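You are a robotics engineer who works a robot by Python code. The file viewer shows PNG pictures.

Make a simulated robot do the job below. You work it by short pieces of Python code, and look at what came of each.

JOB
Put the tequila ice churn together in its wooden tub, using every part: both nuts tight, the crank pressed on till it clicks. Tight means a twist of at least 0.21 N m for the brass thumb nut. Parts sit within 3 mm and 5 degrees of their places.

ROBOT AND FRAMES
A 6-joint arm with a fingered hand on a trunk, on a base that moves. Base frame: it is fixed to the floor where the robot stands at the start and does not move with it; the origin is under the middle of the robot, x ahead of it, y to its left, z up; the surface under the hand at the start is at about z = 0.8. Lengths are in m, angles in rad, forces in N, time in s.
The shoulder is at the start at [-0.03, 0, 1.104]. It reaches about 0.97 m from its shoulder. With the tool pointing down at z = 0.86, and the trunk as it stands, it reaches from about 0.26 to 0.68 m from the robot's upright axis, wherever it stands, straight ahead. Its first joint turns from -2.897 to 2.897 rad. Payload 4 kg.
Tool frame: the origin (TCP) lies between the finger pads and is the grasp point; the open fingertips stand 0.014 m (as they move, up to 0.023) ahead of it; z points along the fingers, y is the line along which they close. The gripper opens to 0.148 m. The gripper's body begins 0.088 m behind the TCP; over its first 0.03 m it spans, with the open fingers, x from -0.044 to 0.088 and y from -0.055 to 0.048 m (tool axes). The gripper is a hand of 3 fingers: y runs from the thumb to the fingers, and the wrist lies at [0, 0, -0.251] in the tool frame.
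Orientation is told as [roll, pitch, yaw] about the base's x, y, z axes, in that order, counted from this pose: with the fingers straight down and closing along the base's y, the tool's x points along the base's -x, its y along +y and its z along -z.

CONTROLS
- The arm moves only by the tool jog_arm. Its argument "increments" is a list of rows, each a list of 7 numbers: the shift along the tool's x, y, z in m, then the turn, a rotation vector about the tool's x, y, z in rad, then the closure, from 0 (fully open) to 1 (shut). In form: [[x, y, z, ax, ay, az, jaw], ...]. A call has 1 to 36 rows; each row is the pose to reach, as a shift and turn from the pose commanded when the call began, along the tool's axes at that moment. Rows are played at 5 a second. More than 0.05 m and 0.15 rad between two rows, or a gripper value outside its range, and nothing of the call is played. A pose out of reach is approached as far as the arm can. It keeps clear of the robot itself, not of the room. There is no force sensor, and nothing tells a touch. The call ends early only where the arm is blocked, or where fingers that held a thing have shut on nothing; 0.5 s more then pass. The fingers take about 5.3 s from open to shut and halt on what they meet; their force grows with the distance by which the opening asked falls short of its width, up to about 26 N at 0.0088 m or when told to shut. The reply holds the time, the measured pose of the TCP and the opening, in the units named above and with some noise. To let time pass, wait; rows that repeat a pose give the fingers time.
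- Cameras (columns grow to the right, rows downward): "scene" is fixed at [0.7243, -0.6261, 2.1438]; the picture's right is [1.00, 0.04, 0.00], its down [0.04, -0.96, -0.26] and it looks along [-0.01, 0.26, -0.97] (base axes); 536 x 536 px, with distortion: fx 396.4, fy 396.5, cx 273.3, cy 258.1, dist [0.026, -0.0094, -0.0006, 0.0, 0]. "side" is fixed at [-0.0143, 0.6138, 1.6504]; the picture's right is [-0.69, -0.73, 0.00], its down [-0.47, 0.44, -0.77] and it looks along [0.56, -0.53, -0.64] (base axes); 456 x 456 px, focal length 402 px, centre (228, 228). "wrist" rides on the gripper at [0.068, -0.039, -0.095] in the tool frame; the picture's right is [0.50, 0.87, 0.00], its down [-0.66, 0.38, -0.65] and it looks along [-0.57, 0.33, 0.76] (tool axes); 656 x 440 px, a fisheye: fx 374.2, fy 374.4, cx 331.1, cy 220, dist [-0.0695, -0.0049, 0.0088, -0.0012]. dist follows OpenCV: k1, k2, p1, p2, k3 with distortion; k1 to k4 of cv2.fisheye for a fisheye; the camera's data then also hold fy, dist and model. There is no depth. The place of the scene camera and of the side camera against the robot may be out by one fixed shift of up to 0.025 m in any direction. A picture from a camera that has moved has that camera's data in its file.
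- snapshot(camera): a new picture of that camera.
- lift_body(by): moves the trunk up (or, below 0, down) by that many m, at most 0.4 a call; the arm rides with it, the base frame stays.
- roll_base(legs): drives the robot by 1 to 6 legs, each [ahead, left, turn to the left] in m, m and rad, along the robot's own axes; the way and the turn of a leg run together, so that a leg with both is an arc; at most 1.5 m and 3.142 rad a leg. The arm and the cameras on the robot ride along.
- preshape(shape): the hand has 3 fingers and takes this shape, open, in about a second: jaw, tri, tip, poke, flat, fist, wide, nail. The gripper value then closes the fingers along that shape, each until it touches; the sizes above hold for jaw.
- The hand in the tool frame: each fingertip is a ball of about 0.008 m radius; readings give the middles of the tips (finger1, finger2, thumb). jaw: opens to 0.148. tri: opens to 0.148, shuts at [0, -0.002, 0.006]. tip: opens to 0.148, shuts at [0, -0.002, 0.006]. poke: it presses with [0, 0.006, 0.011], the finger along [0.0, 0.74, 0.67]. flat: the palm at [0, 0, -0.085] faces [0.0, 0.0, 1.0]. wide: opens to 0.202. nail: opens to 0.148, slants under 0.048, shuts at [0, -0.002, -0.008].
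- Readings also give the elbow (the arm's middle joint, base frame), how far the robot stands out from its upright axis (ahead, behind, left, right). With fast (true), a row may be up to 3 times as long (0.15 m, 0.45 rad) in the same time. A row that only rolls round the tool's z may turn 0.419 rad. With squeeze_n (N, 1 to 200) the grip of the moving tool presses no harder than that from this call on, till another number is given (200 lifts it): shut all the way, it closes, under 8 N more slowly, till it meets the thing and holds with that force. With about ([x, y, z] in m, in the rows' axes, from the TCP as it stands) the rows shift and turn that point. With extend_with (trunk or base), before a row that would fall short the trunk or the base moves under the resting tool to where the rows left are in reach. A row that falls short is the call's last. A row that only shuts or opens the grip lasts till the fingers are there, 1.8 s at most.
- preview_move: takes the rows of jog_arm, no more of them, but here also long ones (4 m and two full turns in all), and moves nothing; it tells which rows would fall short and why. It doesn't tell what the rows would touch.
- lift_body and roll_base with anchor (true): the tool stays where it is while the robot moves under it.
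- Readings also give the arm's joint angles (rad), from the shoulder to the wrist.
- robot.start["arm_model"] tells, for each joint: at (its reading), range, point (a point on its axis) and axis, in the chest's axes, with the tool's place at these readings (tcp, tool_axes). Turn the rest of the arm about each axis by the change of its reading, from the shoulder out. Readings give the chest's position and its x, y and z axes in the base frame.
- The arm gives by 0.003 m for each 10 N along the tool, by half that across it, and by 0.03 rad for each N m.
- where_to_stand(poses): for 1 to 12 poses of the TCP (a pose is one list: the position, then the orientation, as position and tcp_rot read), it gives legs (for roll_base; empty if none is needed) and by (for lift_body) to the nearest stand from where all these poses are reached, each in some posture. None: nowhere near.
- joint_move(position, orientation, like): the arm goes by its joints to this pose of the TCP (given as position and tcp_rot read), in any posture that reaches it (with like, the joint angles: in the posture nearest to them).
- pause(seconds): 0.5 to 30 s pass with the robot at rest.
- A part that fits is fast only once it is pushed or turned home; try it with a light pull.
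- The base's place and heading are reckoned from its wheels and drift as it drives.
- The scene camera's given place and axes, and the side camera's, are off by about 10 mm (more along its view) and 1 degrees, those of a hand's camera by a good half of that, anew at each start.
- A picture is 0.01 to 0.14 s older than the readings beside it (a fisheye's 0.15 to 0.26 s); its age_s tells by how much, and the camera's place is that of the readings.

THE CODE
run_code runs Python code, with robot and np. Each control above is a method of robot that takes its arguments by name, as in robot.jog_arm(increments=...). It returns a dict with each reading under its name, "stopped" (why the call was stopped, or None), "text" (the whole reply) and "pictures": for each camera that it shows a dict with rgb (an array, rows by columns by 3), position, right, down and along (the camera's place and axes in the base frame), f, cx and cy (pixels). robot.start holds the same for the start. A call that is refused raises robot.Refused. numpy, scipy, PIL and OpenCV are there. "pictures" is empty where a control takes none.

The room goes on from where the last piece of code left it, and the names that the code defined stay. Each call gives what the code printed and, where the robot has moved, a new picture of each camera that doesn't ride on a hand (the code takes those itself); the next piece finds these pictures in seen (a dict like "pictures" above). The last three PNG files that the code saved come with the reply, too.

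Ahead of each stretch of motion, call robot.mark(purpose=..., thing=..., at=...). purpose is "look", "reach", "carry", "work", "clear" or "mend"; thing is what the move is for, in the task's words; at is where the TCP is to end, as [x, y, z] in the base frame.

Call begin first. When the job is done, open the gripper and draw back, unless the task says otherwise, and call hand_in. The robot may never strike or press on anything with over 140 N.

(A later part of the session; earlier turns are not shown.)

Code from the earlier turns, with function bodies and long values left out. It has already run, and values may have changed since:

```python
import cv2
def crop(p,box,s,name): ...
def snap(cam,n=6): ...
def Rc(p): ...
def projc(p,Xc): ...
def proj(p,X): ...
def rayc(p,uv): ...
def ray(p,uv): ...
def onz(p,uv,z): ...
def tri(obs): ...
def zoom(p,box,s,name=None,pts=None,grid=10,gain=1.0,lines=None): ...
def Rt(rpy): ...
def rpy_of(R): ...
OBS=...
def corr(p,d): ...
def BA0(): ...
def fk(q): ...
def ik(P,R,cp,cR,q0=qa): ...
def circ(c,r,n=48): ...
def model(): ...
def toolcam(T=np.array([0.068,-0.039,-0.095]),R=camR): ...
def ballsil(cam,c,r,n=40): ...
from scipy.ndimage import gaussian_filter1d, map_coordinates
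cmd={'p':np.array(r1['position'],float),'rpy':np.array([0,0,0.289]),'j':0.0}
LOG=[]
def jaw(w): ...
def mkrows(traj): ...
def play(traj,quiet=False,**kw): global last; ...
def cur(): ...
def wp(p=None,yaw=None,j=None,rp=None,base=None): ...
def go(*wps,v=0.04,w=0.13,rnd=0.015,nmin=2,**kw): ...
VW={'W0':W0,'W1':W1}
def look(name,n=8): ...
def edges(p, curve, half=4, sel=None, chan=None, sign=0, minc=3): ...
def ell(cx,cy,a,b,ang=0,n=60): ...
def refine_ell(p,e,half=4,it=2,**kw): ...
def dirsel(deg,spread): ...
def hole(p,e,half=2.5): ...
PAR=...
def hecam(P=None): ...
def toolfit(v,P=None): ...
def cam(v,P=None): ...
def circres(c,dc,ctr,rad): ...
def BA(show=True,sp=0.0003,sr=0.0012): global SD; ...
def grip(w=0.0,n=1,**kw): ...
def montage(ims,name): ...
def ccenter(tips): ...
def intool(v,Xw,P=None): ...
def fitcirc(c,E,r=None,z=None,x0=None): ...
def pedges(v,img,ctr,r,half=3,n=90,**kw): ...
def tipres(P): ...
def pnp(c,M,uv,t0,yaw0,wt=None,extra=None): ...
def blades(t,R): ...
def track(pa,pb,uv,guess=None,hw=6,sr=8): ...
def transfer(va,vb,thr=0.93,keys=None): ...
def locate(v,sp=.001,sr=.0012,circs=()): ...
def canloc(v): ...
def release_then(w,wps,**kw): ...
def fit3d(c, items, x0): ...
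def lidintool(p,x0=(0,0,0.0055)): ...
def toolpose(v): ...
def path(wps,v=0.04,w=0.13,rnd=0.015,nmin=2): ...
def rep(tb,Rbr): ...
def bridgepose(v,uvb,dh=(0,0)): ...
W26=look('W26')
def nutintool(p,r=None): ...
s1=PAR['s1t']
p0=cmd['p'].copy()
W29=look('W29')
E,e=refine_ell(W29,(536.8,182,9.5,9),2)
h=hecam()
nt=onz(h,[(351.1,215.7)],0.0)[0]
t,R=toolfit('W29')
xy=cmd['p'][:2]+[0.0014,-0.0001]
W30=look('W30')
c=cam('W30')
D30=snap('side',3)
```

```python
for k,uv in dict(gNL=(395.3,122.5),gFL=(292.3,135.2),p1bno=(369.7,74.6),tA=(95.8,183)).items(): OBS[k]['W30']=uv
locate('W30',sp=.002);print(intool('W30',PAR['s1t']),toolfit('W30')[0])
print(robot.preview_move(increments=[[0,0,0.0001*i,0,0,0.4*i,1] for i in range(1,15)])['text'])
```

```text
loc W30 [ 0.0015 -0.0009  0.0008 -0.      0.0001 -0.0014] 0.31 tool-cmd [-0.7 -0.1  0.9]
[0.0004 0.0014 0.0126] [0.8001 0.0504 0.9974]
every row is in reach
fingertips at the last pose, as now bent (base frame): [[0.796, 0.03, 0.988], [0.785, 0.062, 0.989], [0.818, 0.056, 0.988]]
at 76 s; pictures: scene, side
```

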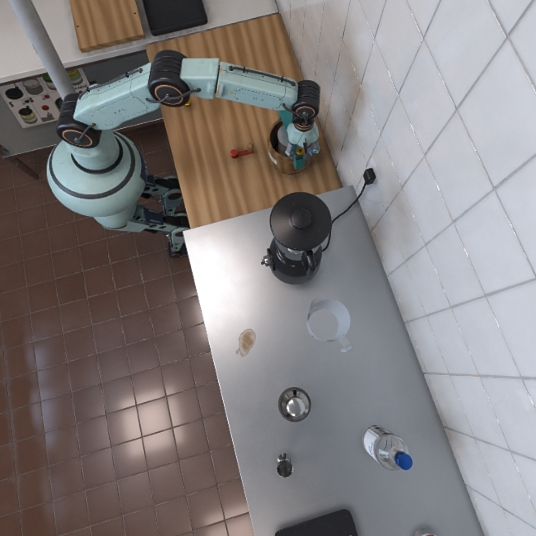

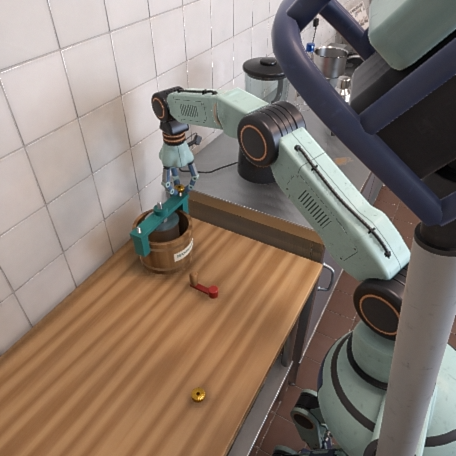

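```python
def prof(A,vmax=0.41):
    n=max(3,int(np.ceil(abs(A)/vmax+1.4))); w=np.ones(n); w[0]=0.5; w[-1]=0.25; w[-2]=0.85
    return np.cumsum(w)/w.sum()
def spin(A,dz=0.0,about=None,vmax=0.41,**kw):
    # A>0: clockwise from above (tighten); dz>0: down
    global last
    u=prof(A,vmax); rows=[[0,0,float(dz*x),0,0,float(A*x),cmd['j']] for x in u]
    if about is not None: kw['about']=list(map(float,about))
    try: r=robot.jog_arm(increments=rows,**kw)
    except robot.Refused as e:
        print('refused:',e); r=robot.jog_arm(increments=rows,fast=True,**kw)
    last={k:v for k,v in r.items() if k!='pictures'}
    a=np.zeros(3) if about is None else np.array(about); R=Rt(cmd['rpy']); c=cmd['p']+R@(a+[0,0,dz])
    cmd['rpy']=cmd['rpy']-[0,0,A]; cmd['p']=c-Rt(cmd['rpy'])@a
    LOG.append((dict(cmd),last))
    if r['stopped']: print('STOPPED',r['text']); raise RuntimeError('stopped')
    print('t',r['clock'],'pos',r['position'],'rot',r['tcp_rot'],'yawerr',round((r['tcp_rot'][2]-cmd['rpy'][2]+np.pi)%(2*np.pi)-np.pi,3),'err mm',((np.array(r['position'])-cmd['p'])*1e3).round(1),'w',r['grip_width'],'tips',r['fingertips'],'q',r['joint angles'])
    return r
robot.mark(purpose="work",thing="first thumb nut",at=[s1[0],s1[1],0.986])
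spin(5.65,0.0018,about=[0.0003,0.0011,0])
W31=look('W31');print(nutintool(W31));D31=snap('side',3)
c=cam('W31')
zoom(W31,(0,0,656,440),2,'c.png',grid=20,pts=proj(c,np.array([PAR[k] for k in OBS])))
montage([zoom(W31,(280,70,420,260),5),zoom(D31,(160,165,205,220),14)],'a.png')
```

```text
t 79.8 pos [0.8002, 0.0531, 0.9932] rot [0.002, -0.001, 1.833] yawerr -0.0 err mm [-0.4  1.9 -1.5] w 0.025 tips [[0.0168, 0.0107, 0.0059], [-0.0158, 0.0099, 0.0059], [0.0001, -0.019, 0.0055]] q [0.335, 0.785, 0.0, 0.906, 0.051, 1.309, 2.824]
W31 cam in read tool [ 0.0687 -0.0364 -0.095 ] [-0.0003  0.0008 -0.0016] | in cmd tool [ 0.0669 -0.0367 -0.0934] [-0.0023 -0.0002 -0.0014]
((array([ 0.0003,  0.0018, -0.0005]), np.float64(0.004228774877623109), np.float64(0.1973928120946698)), array([353.3 , 217.05,   9.79,  13.22,  84.33]))
at 80 s; pictures: scene, side, c.png, a.png
```

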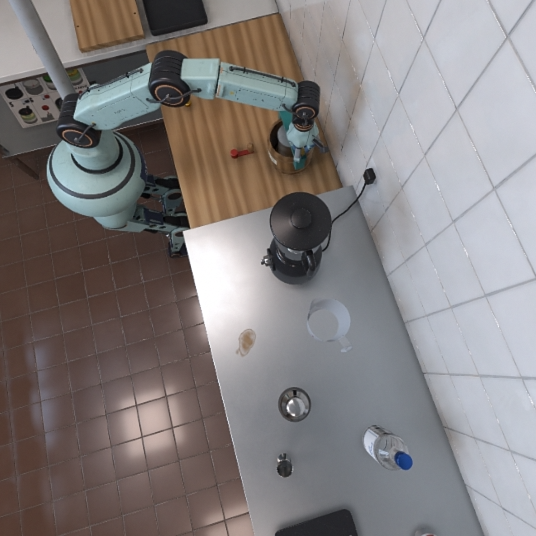

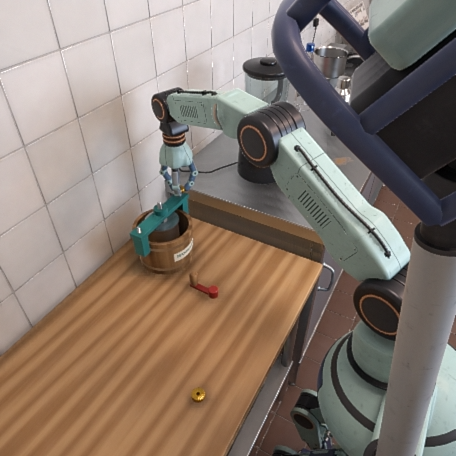

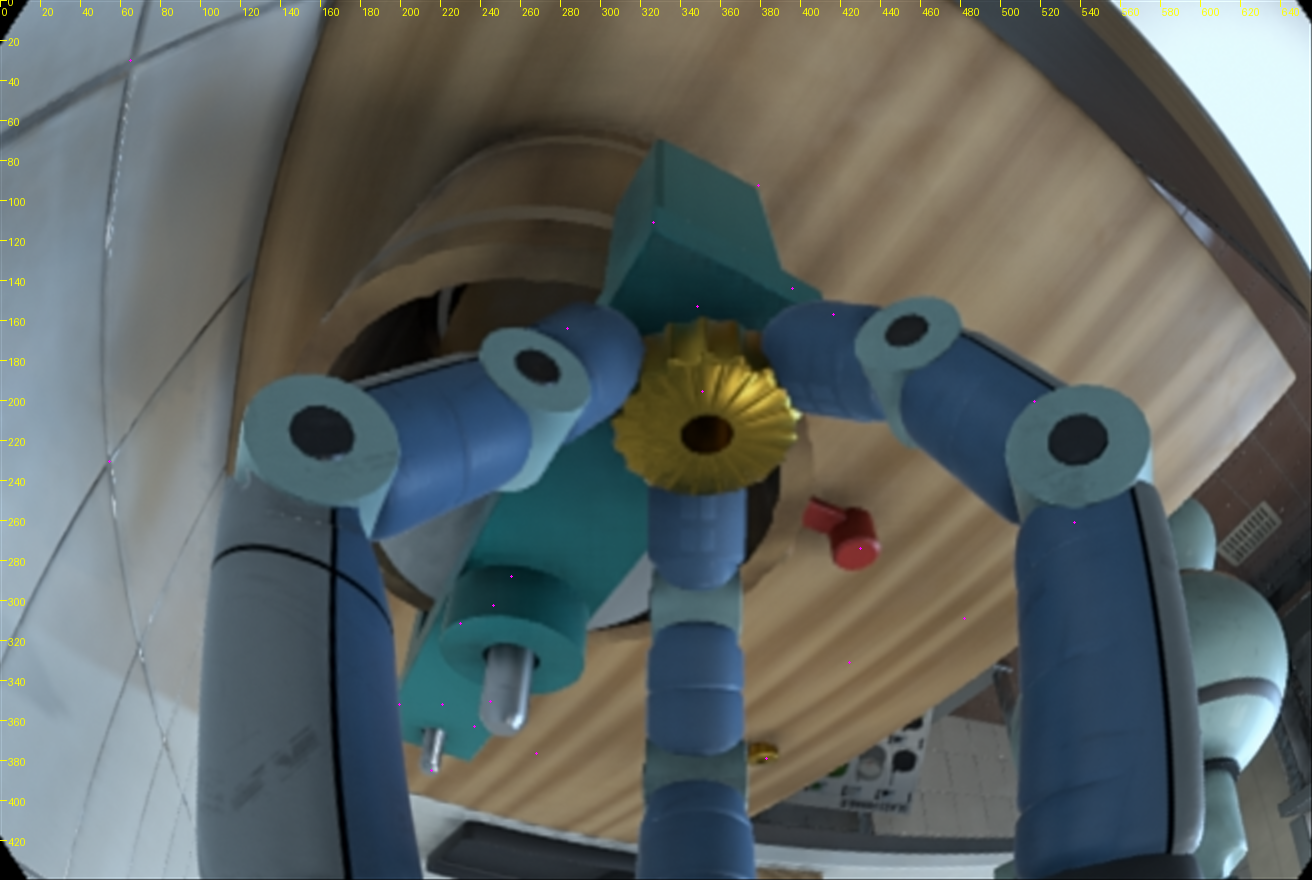

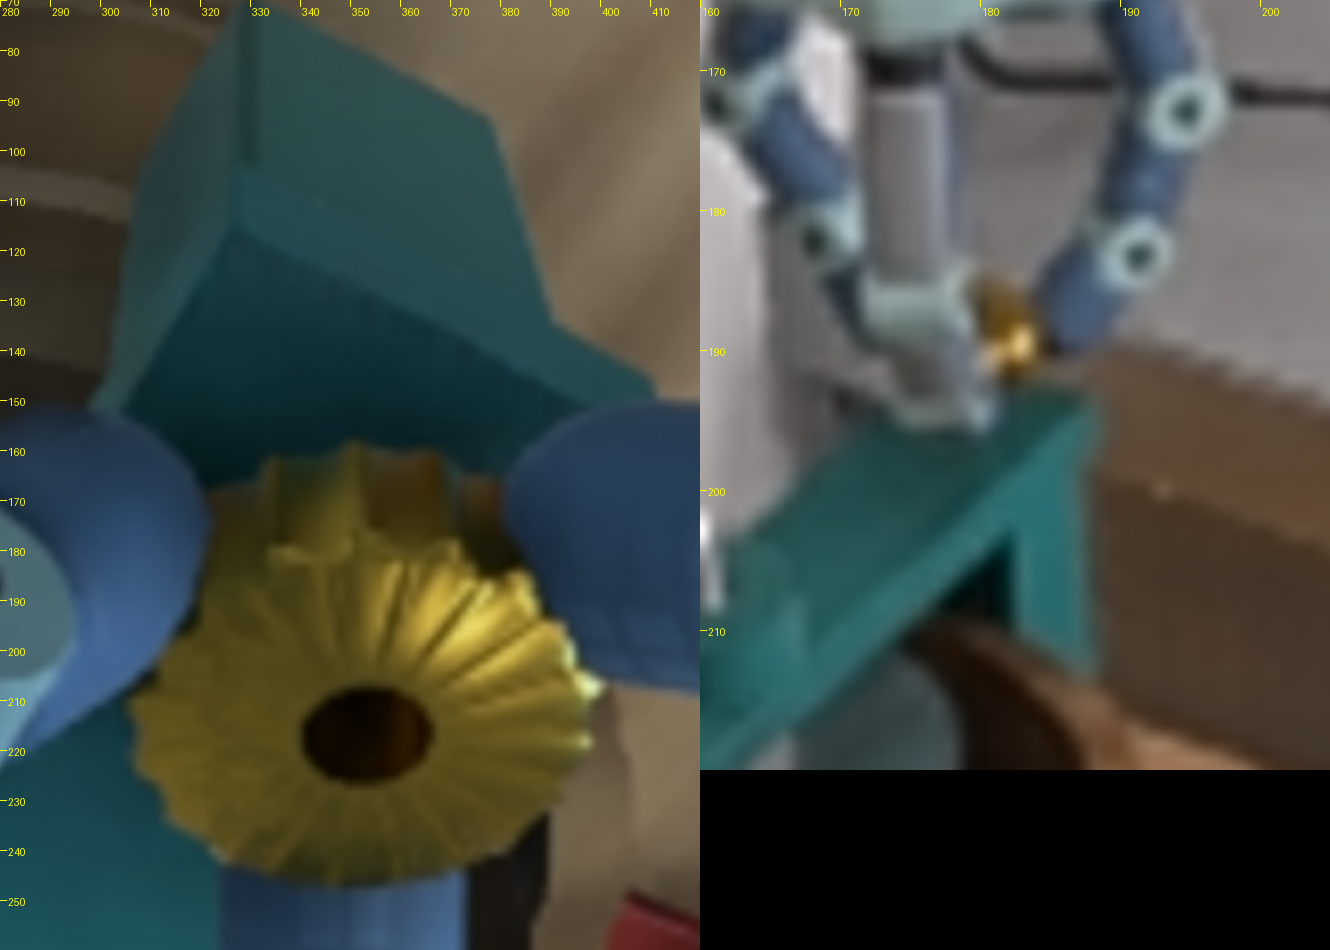

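```python
def rewind(A,ctr,z,w=0.039):
    # open, then roll back by A about the stud's axis, ending with the TCP commanded at ctr,z
    global last
    R=Rt(cmd['rpy']); d=R.T@(np.array([*ctr,z])-cmd['p']); j=jaw(w)
    rows=[[0,0,0,0,0,0,j]]+[[*map(float,d*x),0,0,float(-A*x),j] for x in prof(A)]
    try: r=robot.jog_arm(increments=rows)
    except robot.Refused as e:
        print('refused:',e); r=robot.jog_arm(increments=rows,fast=True)
    last={k:v for k,v in r.items() if k!='pictures'}
    cmd['rpy']=cmd['rpy']+[0,0,A]; cmd['p']=np.array([*ctr,z]); cmd['j']=j
    LOG.append((dict(cmd),last))
    if r['stopped']: print('STOPPED',r['text']); raise RuntimeError('stopped')
    print('t',r['clock'],'pos',r['position'],'rot',r['tcp_rot'],'err mm',((np.array(r['position'])-cmd['p'])*1e3).round(1),'w',r['grip_width'],'q',r['joint angles'])
ctr1=(cmd['p']+Rt(cmd['rpy'])@[0.0003,0.0011,0])[:2];print(ctr1)
ctr1=ctr1+[0,-0.0003]
rewind(5.72,ctr1,0.9940)
W32=look('W32');print(nutintool(W32));D32=snap('side',3)
for k in ('gNL','gFL','p1bno','tA'): print(k,proj(cam('W32'),PAR[k])[0],track(W30,W32,OBS[k]['W30'],proj(cam('W32'),PAR[k])[0]))
montage([zoom(W32,(280,65,420,260),5),zoom(D32,(160,165,205,220),14)],'a.png')
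zoom(W32,(0,0,656,440),2,'c.png',grid=20,pts=proj(cam('W32'),np.array([PAR[k] for k in OBS])))
```

```text
[0.7997 0.0506]
t 84.2 pos [0.7983, 0.0504, 0.9924] rot [0.001, 0.0, 1.273] err mm [-1.4  0.1 -1.6] w 0.0396 q [0.337, 0.784, 0.0, 0.915, 0.054, 1.304, -2.901]
W32 cam in read tool [ 0.0682 -0.0385 -0.0934] [-0.0016 -0.0016  0.0019] | in cmd tool [ 0.0684 -0.0375 -0.0918] [-0.0026 -0.0016 -0.0011]
((array([ 0.003 , -0.0021, -0.0016]), np.float64(0.004228774877623109), np.float64(2.1746764495297506)), array([347.31, 212.07,  12.46,  14.88,  10.57]))
gNL [395.7711 130.9926] (array([395.5433, 127.9351]), 0.9815822243690491)
gFL [287.6878 136.7011] (array([289.6183, 133.1065]), 0.94560307264328)
p1bno [368.1324  78.1787] (array([369.3667,  76.8396]), 0.9725766181945801)
tA [ 80.2055 170.9047] (array([ 86.181 , 175.5161]), 0.9272433519363403)
at 84 s; pictures: scene, side, a.png, c.png
```

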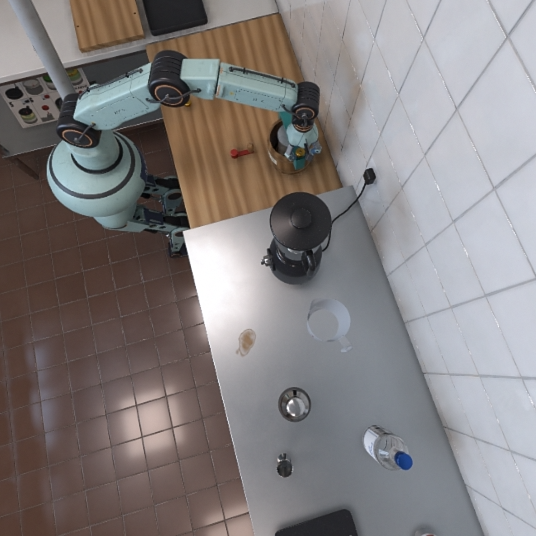

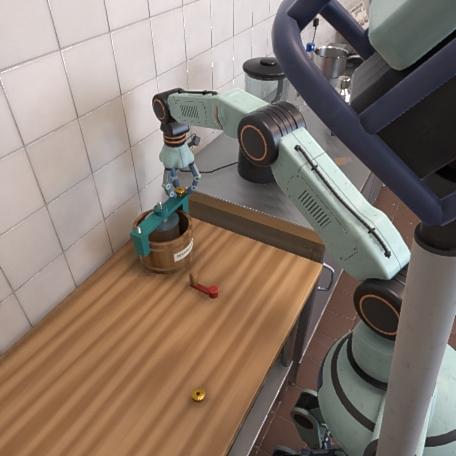

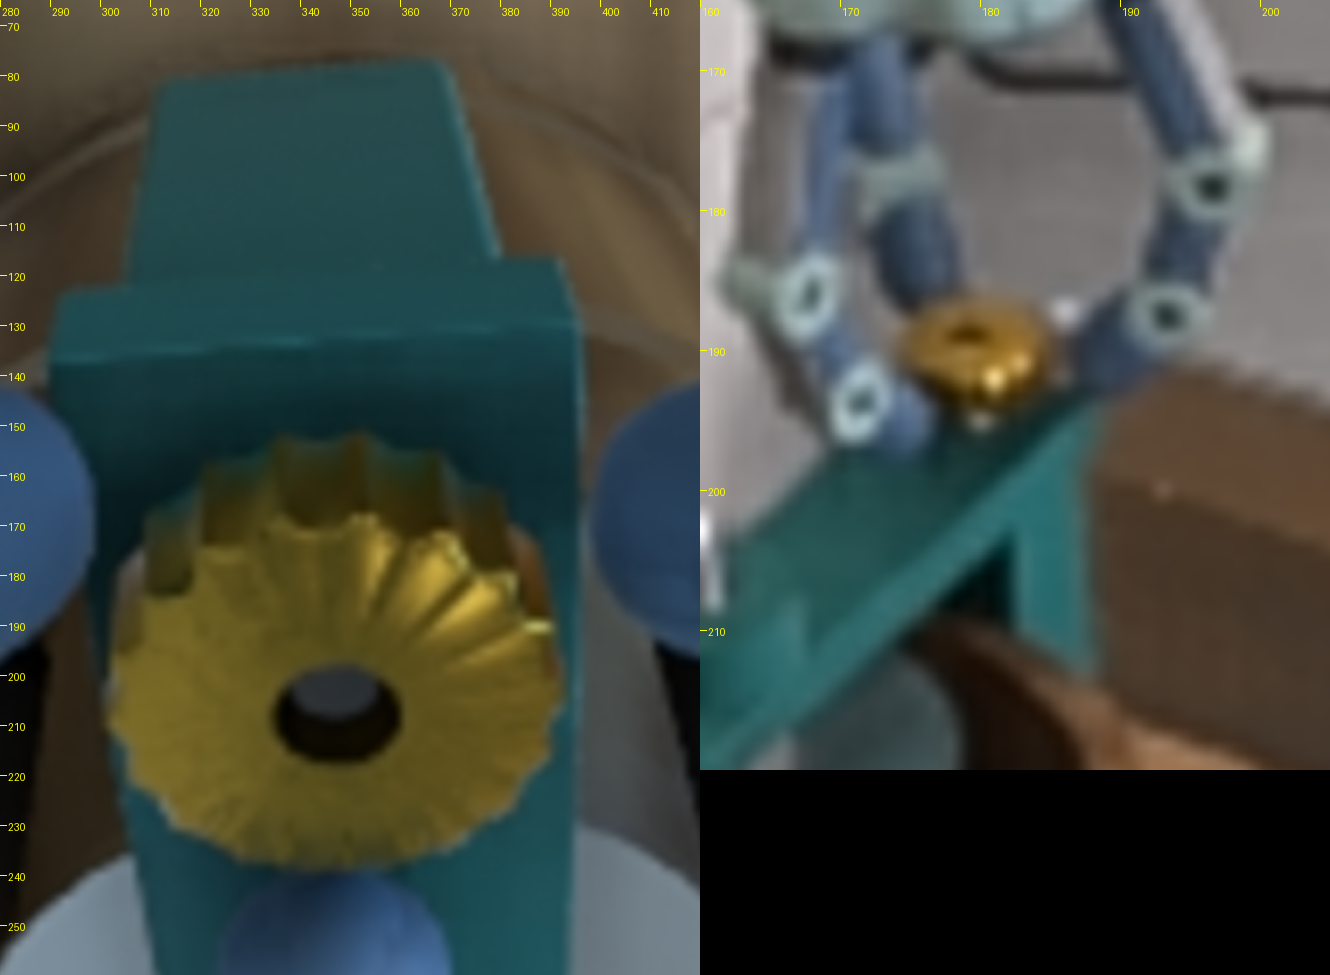

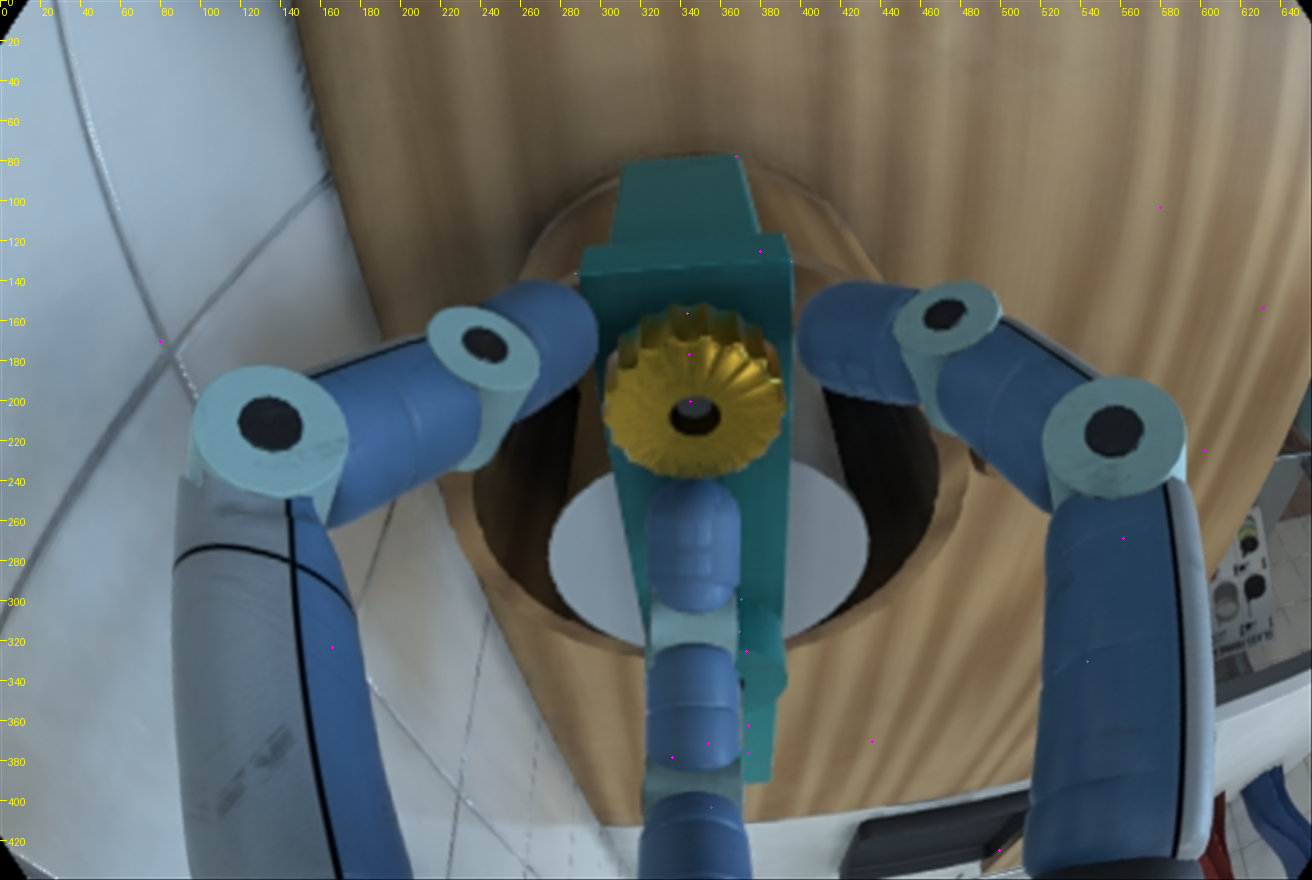

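```python
ctr1=ctr1+[0.0003,0]
play([wp([*ctr1,0.9915],j=jaw(0.037)),wp([*ctr1,0.9900],j=jaw(0.035)),wp([*ctr1,0.9900],j=1)],squeeze_n=12)
W33=look('W33',4)
play([wp([*ctr1,0.9880])])
spin(5.8,0.0012)
W34=look('W34',4)
montage([zoom(W33,(290,140,410,260),6),zoom(W34,(290,140,410,260),6)],'a.png')
zoom(W34,(0,0,656,440),2,'c.png',grid=20,pts=proj(cam('W34'),np.array([PAR[k] for k in OBS])))
```

```text
t 85.7 pos [0.7987, 0.0509, 0.9882] rot [0.002, -0.001, 1.268] err mm [-1.3  0.6 -1.8] w 0.0312 tips [[0.0166, 0.011, 0.0033], [-0.0163, 0.0099, 0.0038], [0.0001, -0.0202, 0.0042]] q [0.337, 0.785, 0.0, 0.922, 0.054, 1.293, -2.897] chest [0.1054, 0.0653, 1.1085]
W33 cam in read tool [ 0.0682 -0.0371 -0.0944] [-0.0011 -0.0011  0.0003] | in cmd tool [ 0.0682 -0.0358 -0.0925] [-0.0031 -0.0021  0.0023]
t 86.1 pos [0.7986, 0.0509, 0.9879] rot [0.001, -0.002, 1.268] err mm [-1.4  0.6 -0.1] w 0.031 tips [[0.0166, 0.011, 0.0033], [-0.0163, 0.0099, 0.0038], [0.0001, -0.0202, 0.0042]] q [0.337, 0.784, 0.0, 0.927, 0.054, 1.288, -2.897] chest [0.1051, 0.0652, 1.1085]
t 89.6 pos [0.7991, 0.0519, 0.9864] rot [0.002, -0.006, 1.748] yawerr -0.005 err mm [-0.9  1.6 -0.4] w 0.0305 tips [[0.0164, 0.0097, 0.004], [-0.0163, 0.0099, 0.0038], [0.0001, -0.0202, 0.0042]] q [0.339, 0.789, 0.0, 0.918, 0.056, 1.295, 2.904]
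W34 cam in read tool [ 0.0678 -0.0379 -0.0943] [ 0.0013  0.0007 -0.0004] | in cmd tool [ 0.0669 -0.0371 -0.0934] [-0.0007 -0.0053  0.0048]
at 90 s; pictures: scene, side, a.png, c.png
```

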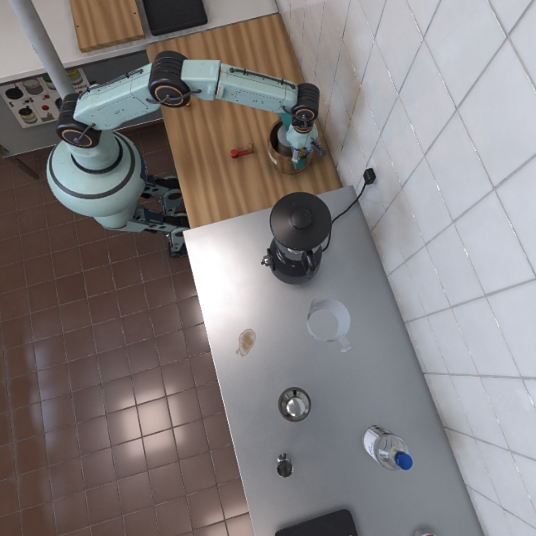

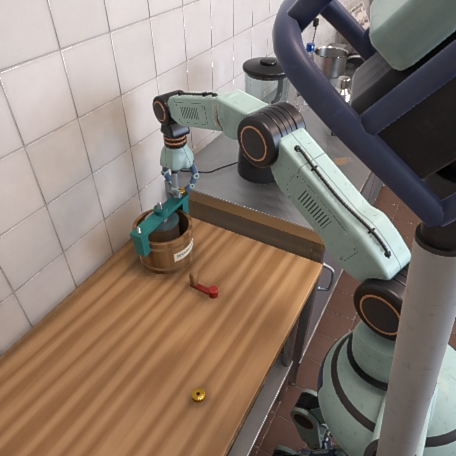

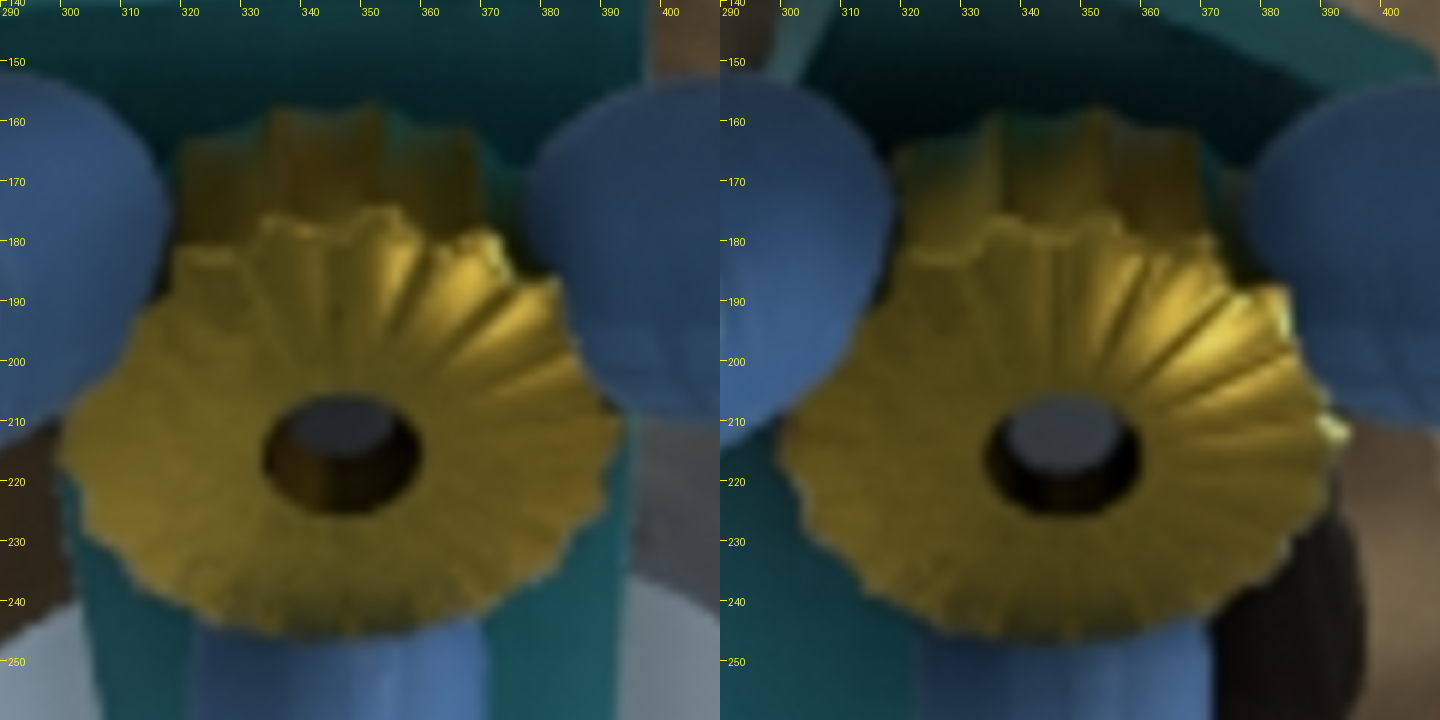

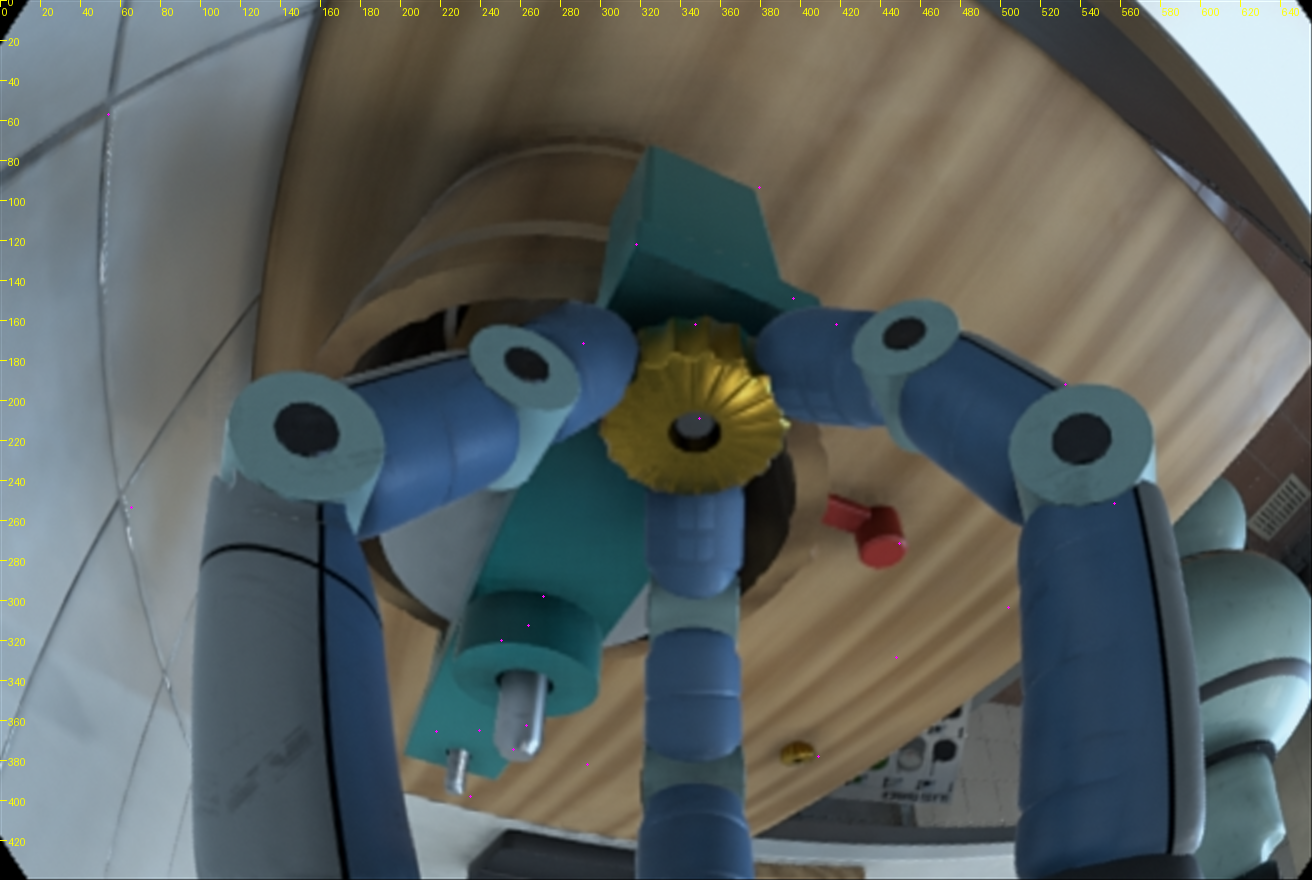

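```python
ctr1=ctr1+[0,-0.0003]
rewind(5.8,ctr1,0.9880)
grip(0,squeeze_n=12)
W35=look('W35',4)
spin(5.8,0.0018)
W36=look('W36',4)
montage([zoom(W35,(290,140,410,260),6),zoom(W36,(290,140,410,260),6)],'a.png')
zoom(W36,(0,0,656,440),2,'c.png',grid=20,pts=proj(cam('W36'),np.array([PAR[k] for k in OBS])))
```

```text
t 93.9 pos [0.7993, 0.0516, 0.9864] rot [0.004, 0.0, 1.276] err mm [-0.7  1.6 -1.6] w 0.0396 q [0.337, 0.787, 0.0, 0.922, 0.052, 1.293, -2.904]
t 95.2 pos [0.7978, 0.0495, 0.985] rot [0.004, 0.002, 1.273] err mm [-2.2 -0.5 -3. ] w 0.025 tips [[0.0169, 0.009, 0.0059], [-0.0167, 0.0103, 0.0044], [-0.0007, -0.0204, 0.0052]] q [0.337, 0.787, 0.0, 0.922, 0.051, 1.293, -2.902] chest [0.1056, 0.0651, 1.1085]
W35 cam in read tool [ 0.0667 -0.0382 -0.0956] [ 0.0014 -0.0013 -0.0001] | in cmd tool [ 0.0675 -0.0369 -0.0926] [-0.0026  0.0007 -0.0031]
t 98.8 pos [0.7997, 0.0494, 0.9848] rot [0.001, -0.002, 1.754] yawerr 0.001 err mm [-0.3 -0.6 -1.4] w 0.0258 tips [[0.016, 0.0103, 0.0064], [-0.0185, 0.0099, 0.0055], [-0.0007, -0.0204, 0.0052]] q [0.339, 0.789, 0.0, 0.925, 0.054, 1.286, 2.899]
W36 cam in read tool [ 0.0671 -0.0361 -0.0948] [ 0.0003  0.0007 -0.0012] | in cmd tool [ 0.0679 -0.0359 -0.0932] [-0.0007 -0.0013 -0.002 ]
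at 99 s; pictures: scene, side, a.png, c.png
```

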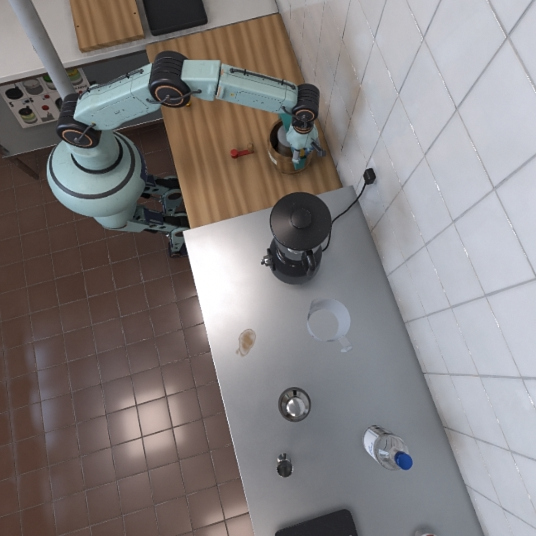

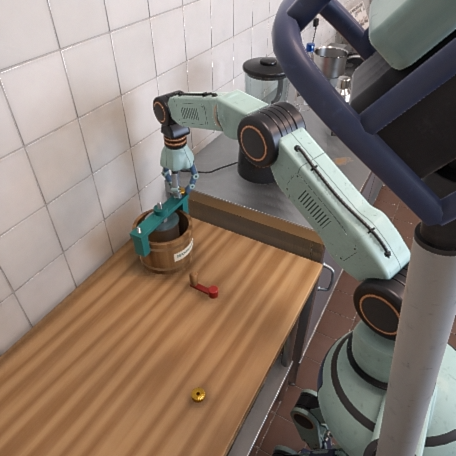

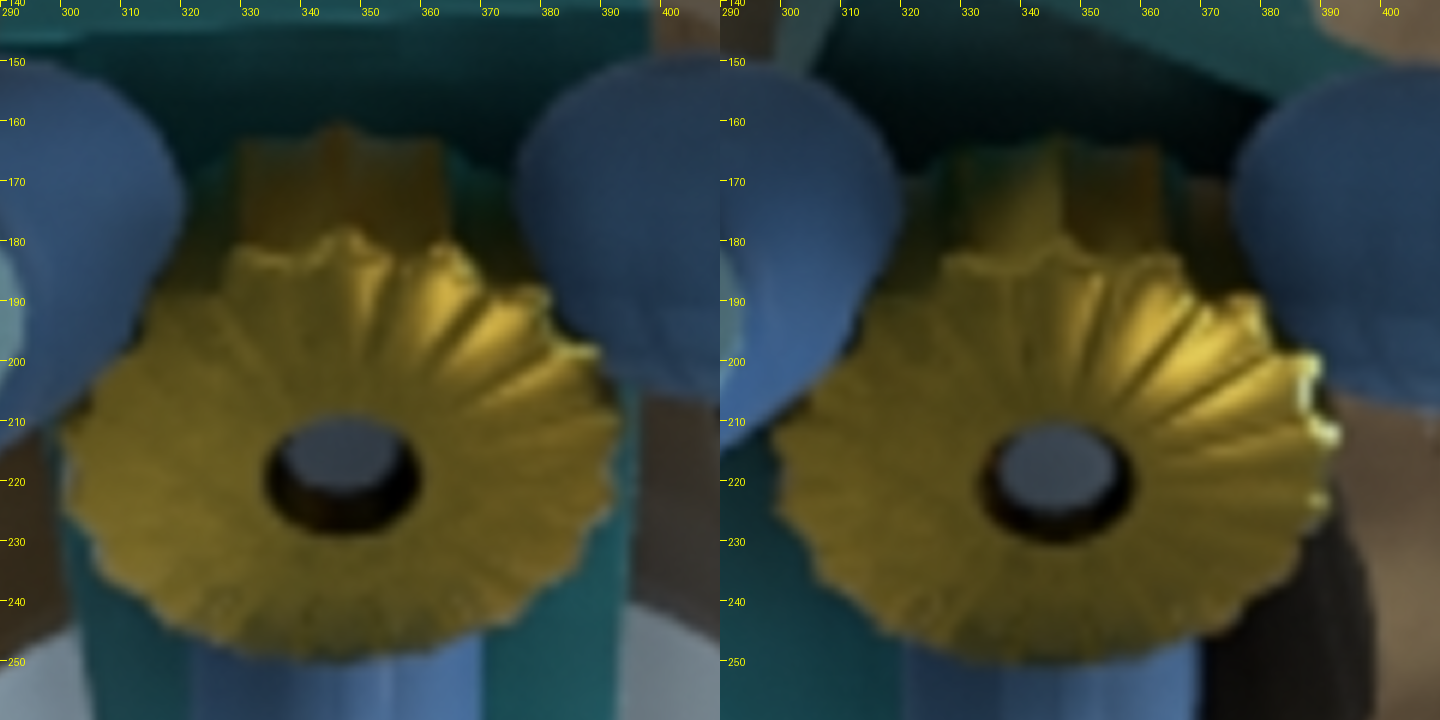

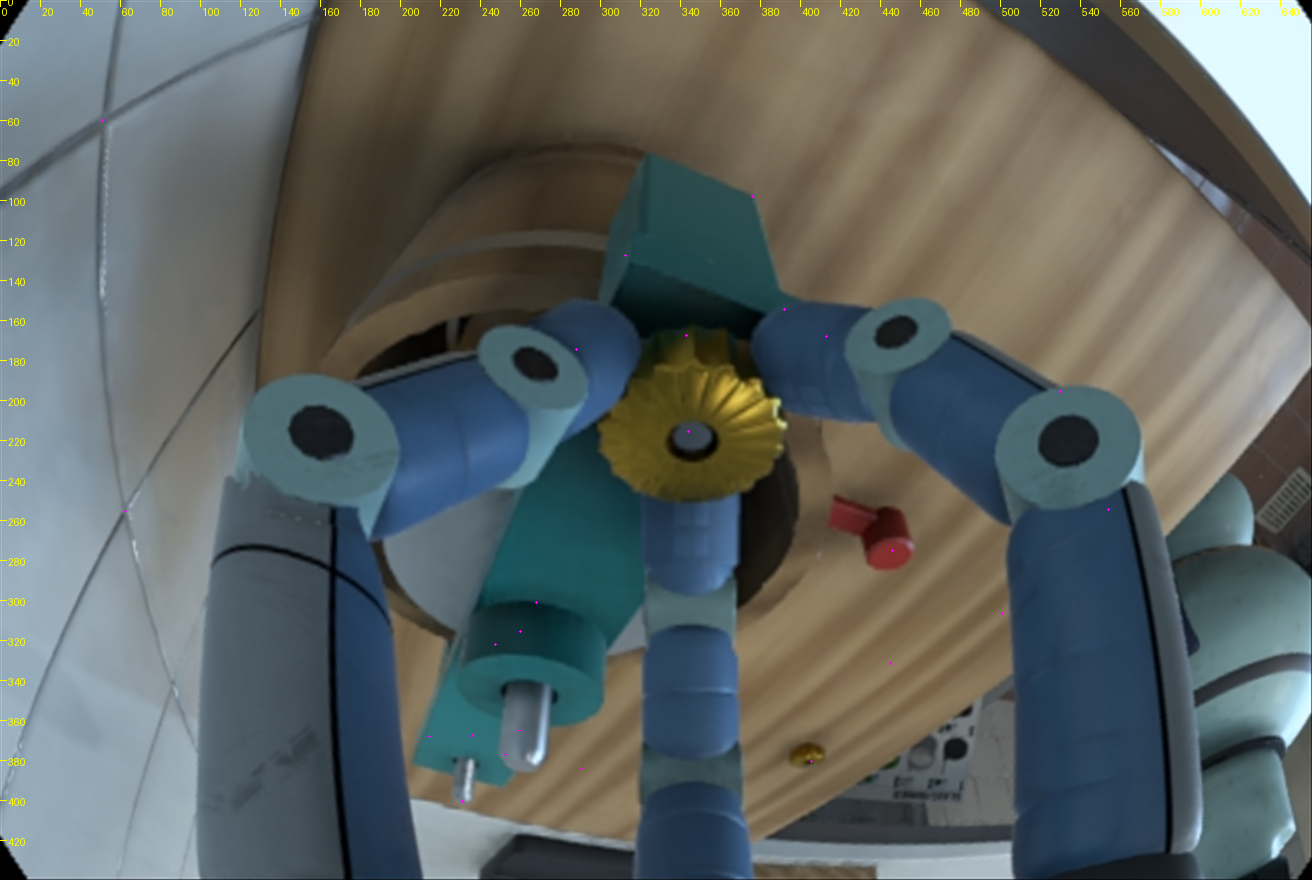

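```python
def nutstate(p,show=False):
    img=np.asarray(p['rgb'],float); h=hecam()
    # hole edge: yellow outside, grey/black inside
    sub=img[190:250,322:375]; m=((sub[...,0]+sub[...,1])/2-sub[...,2])<14
    nlab,lab,stt,cen=cv2.connectedComponentsWithStats(m.astype('uint8'))
    k=min([i for i in range(1,nlab) if stt[i,4]>80],key=lambda i:np.linalg.norm(cen[i]-[25,27])); c0=cen[k]+[322,190]
    E,e=refine_ell(p,(c0[0],c0[1],13.2,10.2),3.5,it=3,chan=(1,1,-1),sign=1); cx,cy=e[:2]
    ys=np.arange(cy-6,cy+14,.05); xs=np.arange(cx-2,cx+2.1,1)
    pr=np.mean([[map_coordinates(img[...,k],[ys,0*ys+x],order=3) for k in range(3)] for x in xs],0)
    gb=gaussian_filter1d(pr[2],8,order=1); gy=gaussian_filter1d(pr[0]+pr[1],8,order=1)
    gap=ys[gy.argmax()]-ys[gb.argmin()]
    ctr=onz(h,[(cx,cy+.2)],0.0)[0]; a=np.radians(np.arange(-70,10.1,1))
    # rib phase from the lower outline, in tool angle
    rr=np.arange(.011,.0185,.0001); out=[]
    for t in a:
        uv=proj(h,ctr+np.c_[rr*np.cos(t),rr*np.sin(t),0*rr+.012]); v=np.stack([map_coordinates(img[...,k],[uv[:,1],uv[:,0]],order=1) for k in range(3)],1)
        out.append(rr[gaussian_filter1d(v[:,0]+.5*v[:,1]-v[:,2],3,order=1).argmin()])
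    out=np.array(out); out-=np.polyval(np.polyfit(a,out,2),a); z=(out*np.exp(1j*18*a)).mean()
    return dict(c=(round(cx,1),round(cy,1)),gap=round(float(gap),2),rib=round(float(np.degrees(np.angle(z))/18),1),amp=round(float(abs(z)*1e3),2))
for v in ('W33','W34','W35','W36'): print(v,nutstate(VW[v]))
rewind(5.8,ctr1,0.9876)
grip(0,squeeze_n=5)
W37=look('W37',6);print(nutstate(W37))
```

```text
W33 {'c': (346.9, 215.8), 'gap': 9.85, 'rib': -2.6, 'amp': 0.28}
W34 {'c': (347.3, 215.9), 'gap': 6.85, 'rib': -6.1, 'amp': 0.44}
W35 {'c': (347.0, 219.4), 'gap': 7.45, 'rib': 9.7, 'amp': 0.46}
W36 {'c': (346.1, 220.4), 'gap': 6.0, 'rib': 9.4, 'amp': 0.43}
t 103.3 pos [0.7992, 0.0497, 0.9851] rot [-0.004, 0.0, 1.273] err mm [-0.8 -0.3 -2.5] w 0.0387 q [0.337, 0.784, 0.0, 0.934, 0.054, 1.279, -2.904]
t 105.1 pos [0.7991, 0.0497, 0.9851] rot [-0.005, -0.003, 1.272] err mm [-0.9 -0.3 -2.5] w 0.025 tips [[0.0176, 0.0096, 0.0063], [-0.0185, 0.0097, 0.0056], [0.0005, -0.0205, 0.0059]] q [0.337, 0.78, 0.0, 0.939, 0.054, 1.276, -2.901] chest [0.1059, 0.0652, 1.1085]
W37 cam in read tool [ 0.0672 -0.0375 -0.0949] [-0.0015  0.0021  0.0026] | in cmd tool [ 0.068  -0.0364 -0.0924] [ 0.0035 -0.0009  0.0006]
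{'c': (348.8, 217.6), 'gap': 4.7, 'rib': 1.9, 'amp': 0.39}
at 105 s; pictures: scene, side
```

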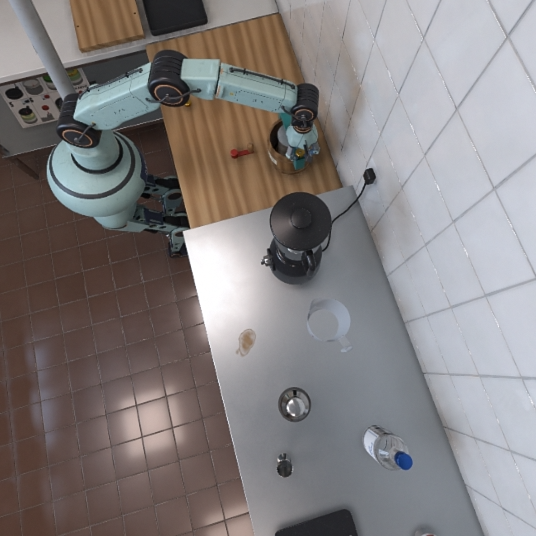

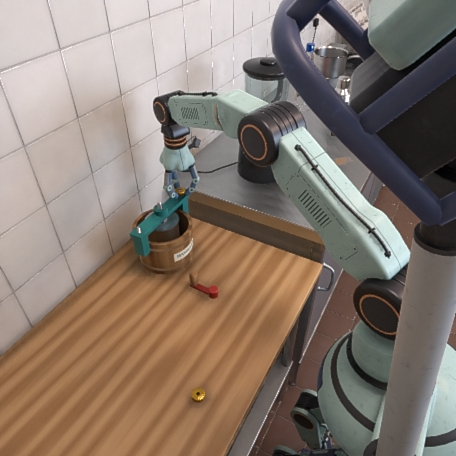

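```python
spin(4.4,0.0)
W38=look('W38',6);print(nutstate(W38))
montage([zoom(W37,(290,140,410,260),6),zoom(W38,(290,140,410,260),6)],'a.png')
zoom(W38,(0,0,656,440),2,'c.png',grid=20,pts=proj(cam('W38'),np.array([PAR[k] for k in OBS])))
```

```text
t 108.0 pos [0.7989, 0.0495, 0.9849] rot [0.004, -0.005, -3.134] yawerr -0.004 err mm [-1.1 -0.5 -2.7] w 0.0255 tips [[0.0181, 0.0085, 0.0068], [-0.0178, 0.0094, 0.0055], [-0.0004, -0.0211, 0.0059]] q [0.337, 0.787, 0.0, 0.925, 0.049, 1.29, 1.504]
W38 cam in read tool [ 0.066  -0.0392 -0.0951] [ 0.0003  0.0025 -0.0016] | in cmd tool [ 0.0656 -0.0388 -0.0919] [-0.0037 -0.0025  0.0024]
{'c': (347.4, 214.2), 'gap': 3.0, 'rib': -4.0, 'amp': 0.36}
at 108 s; pictures: scene, side, a.png, c.png
```

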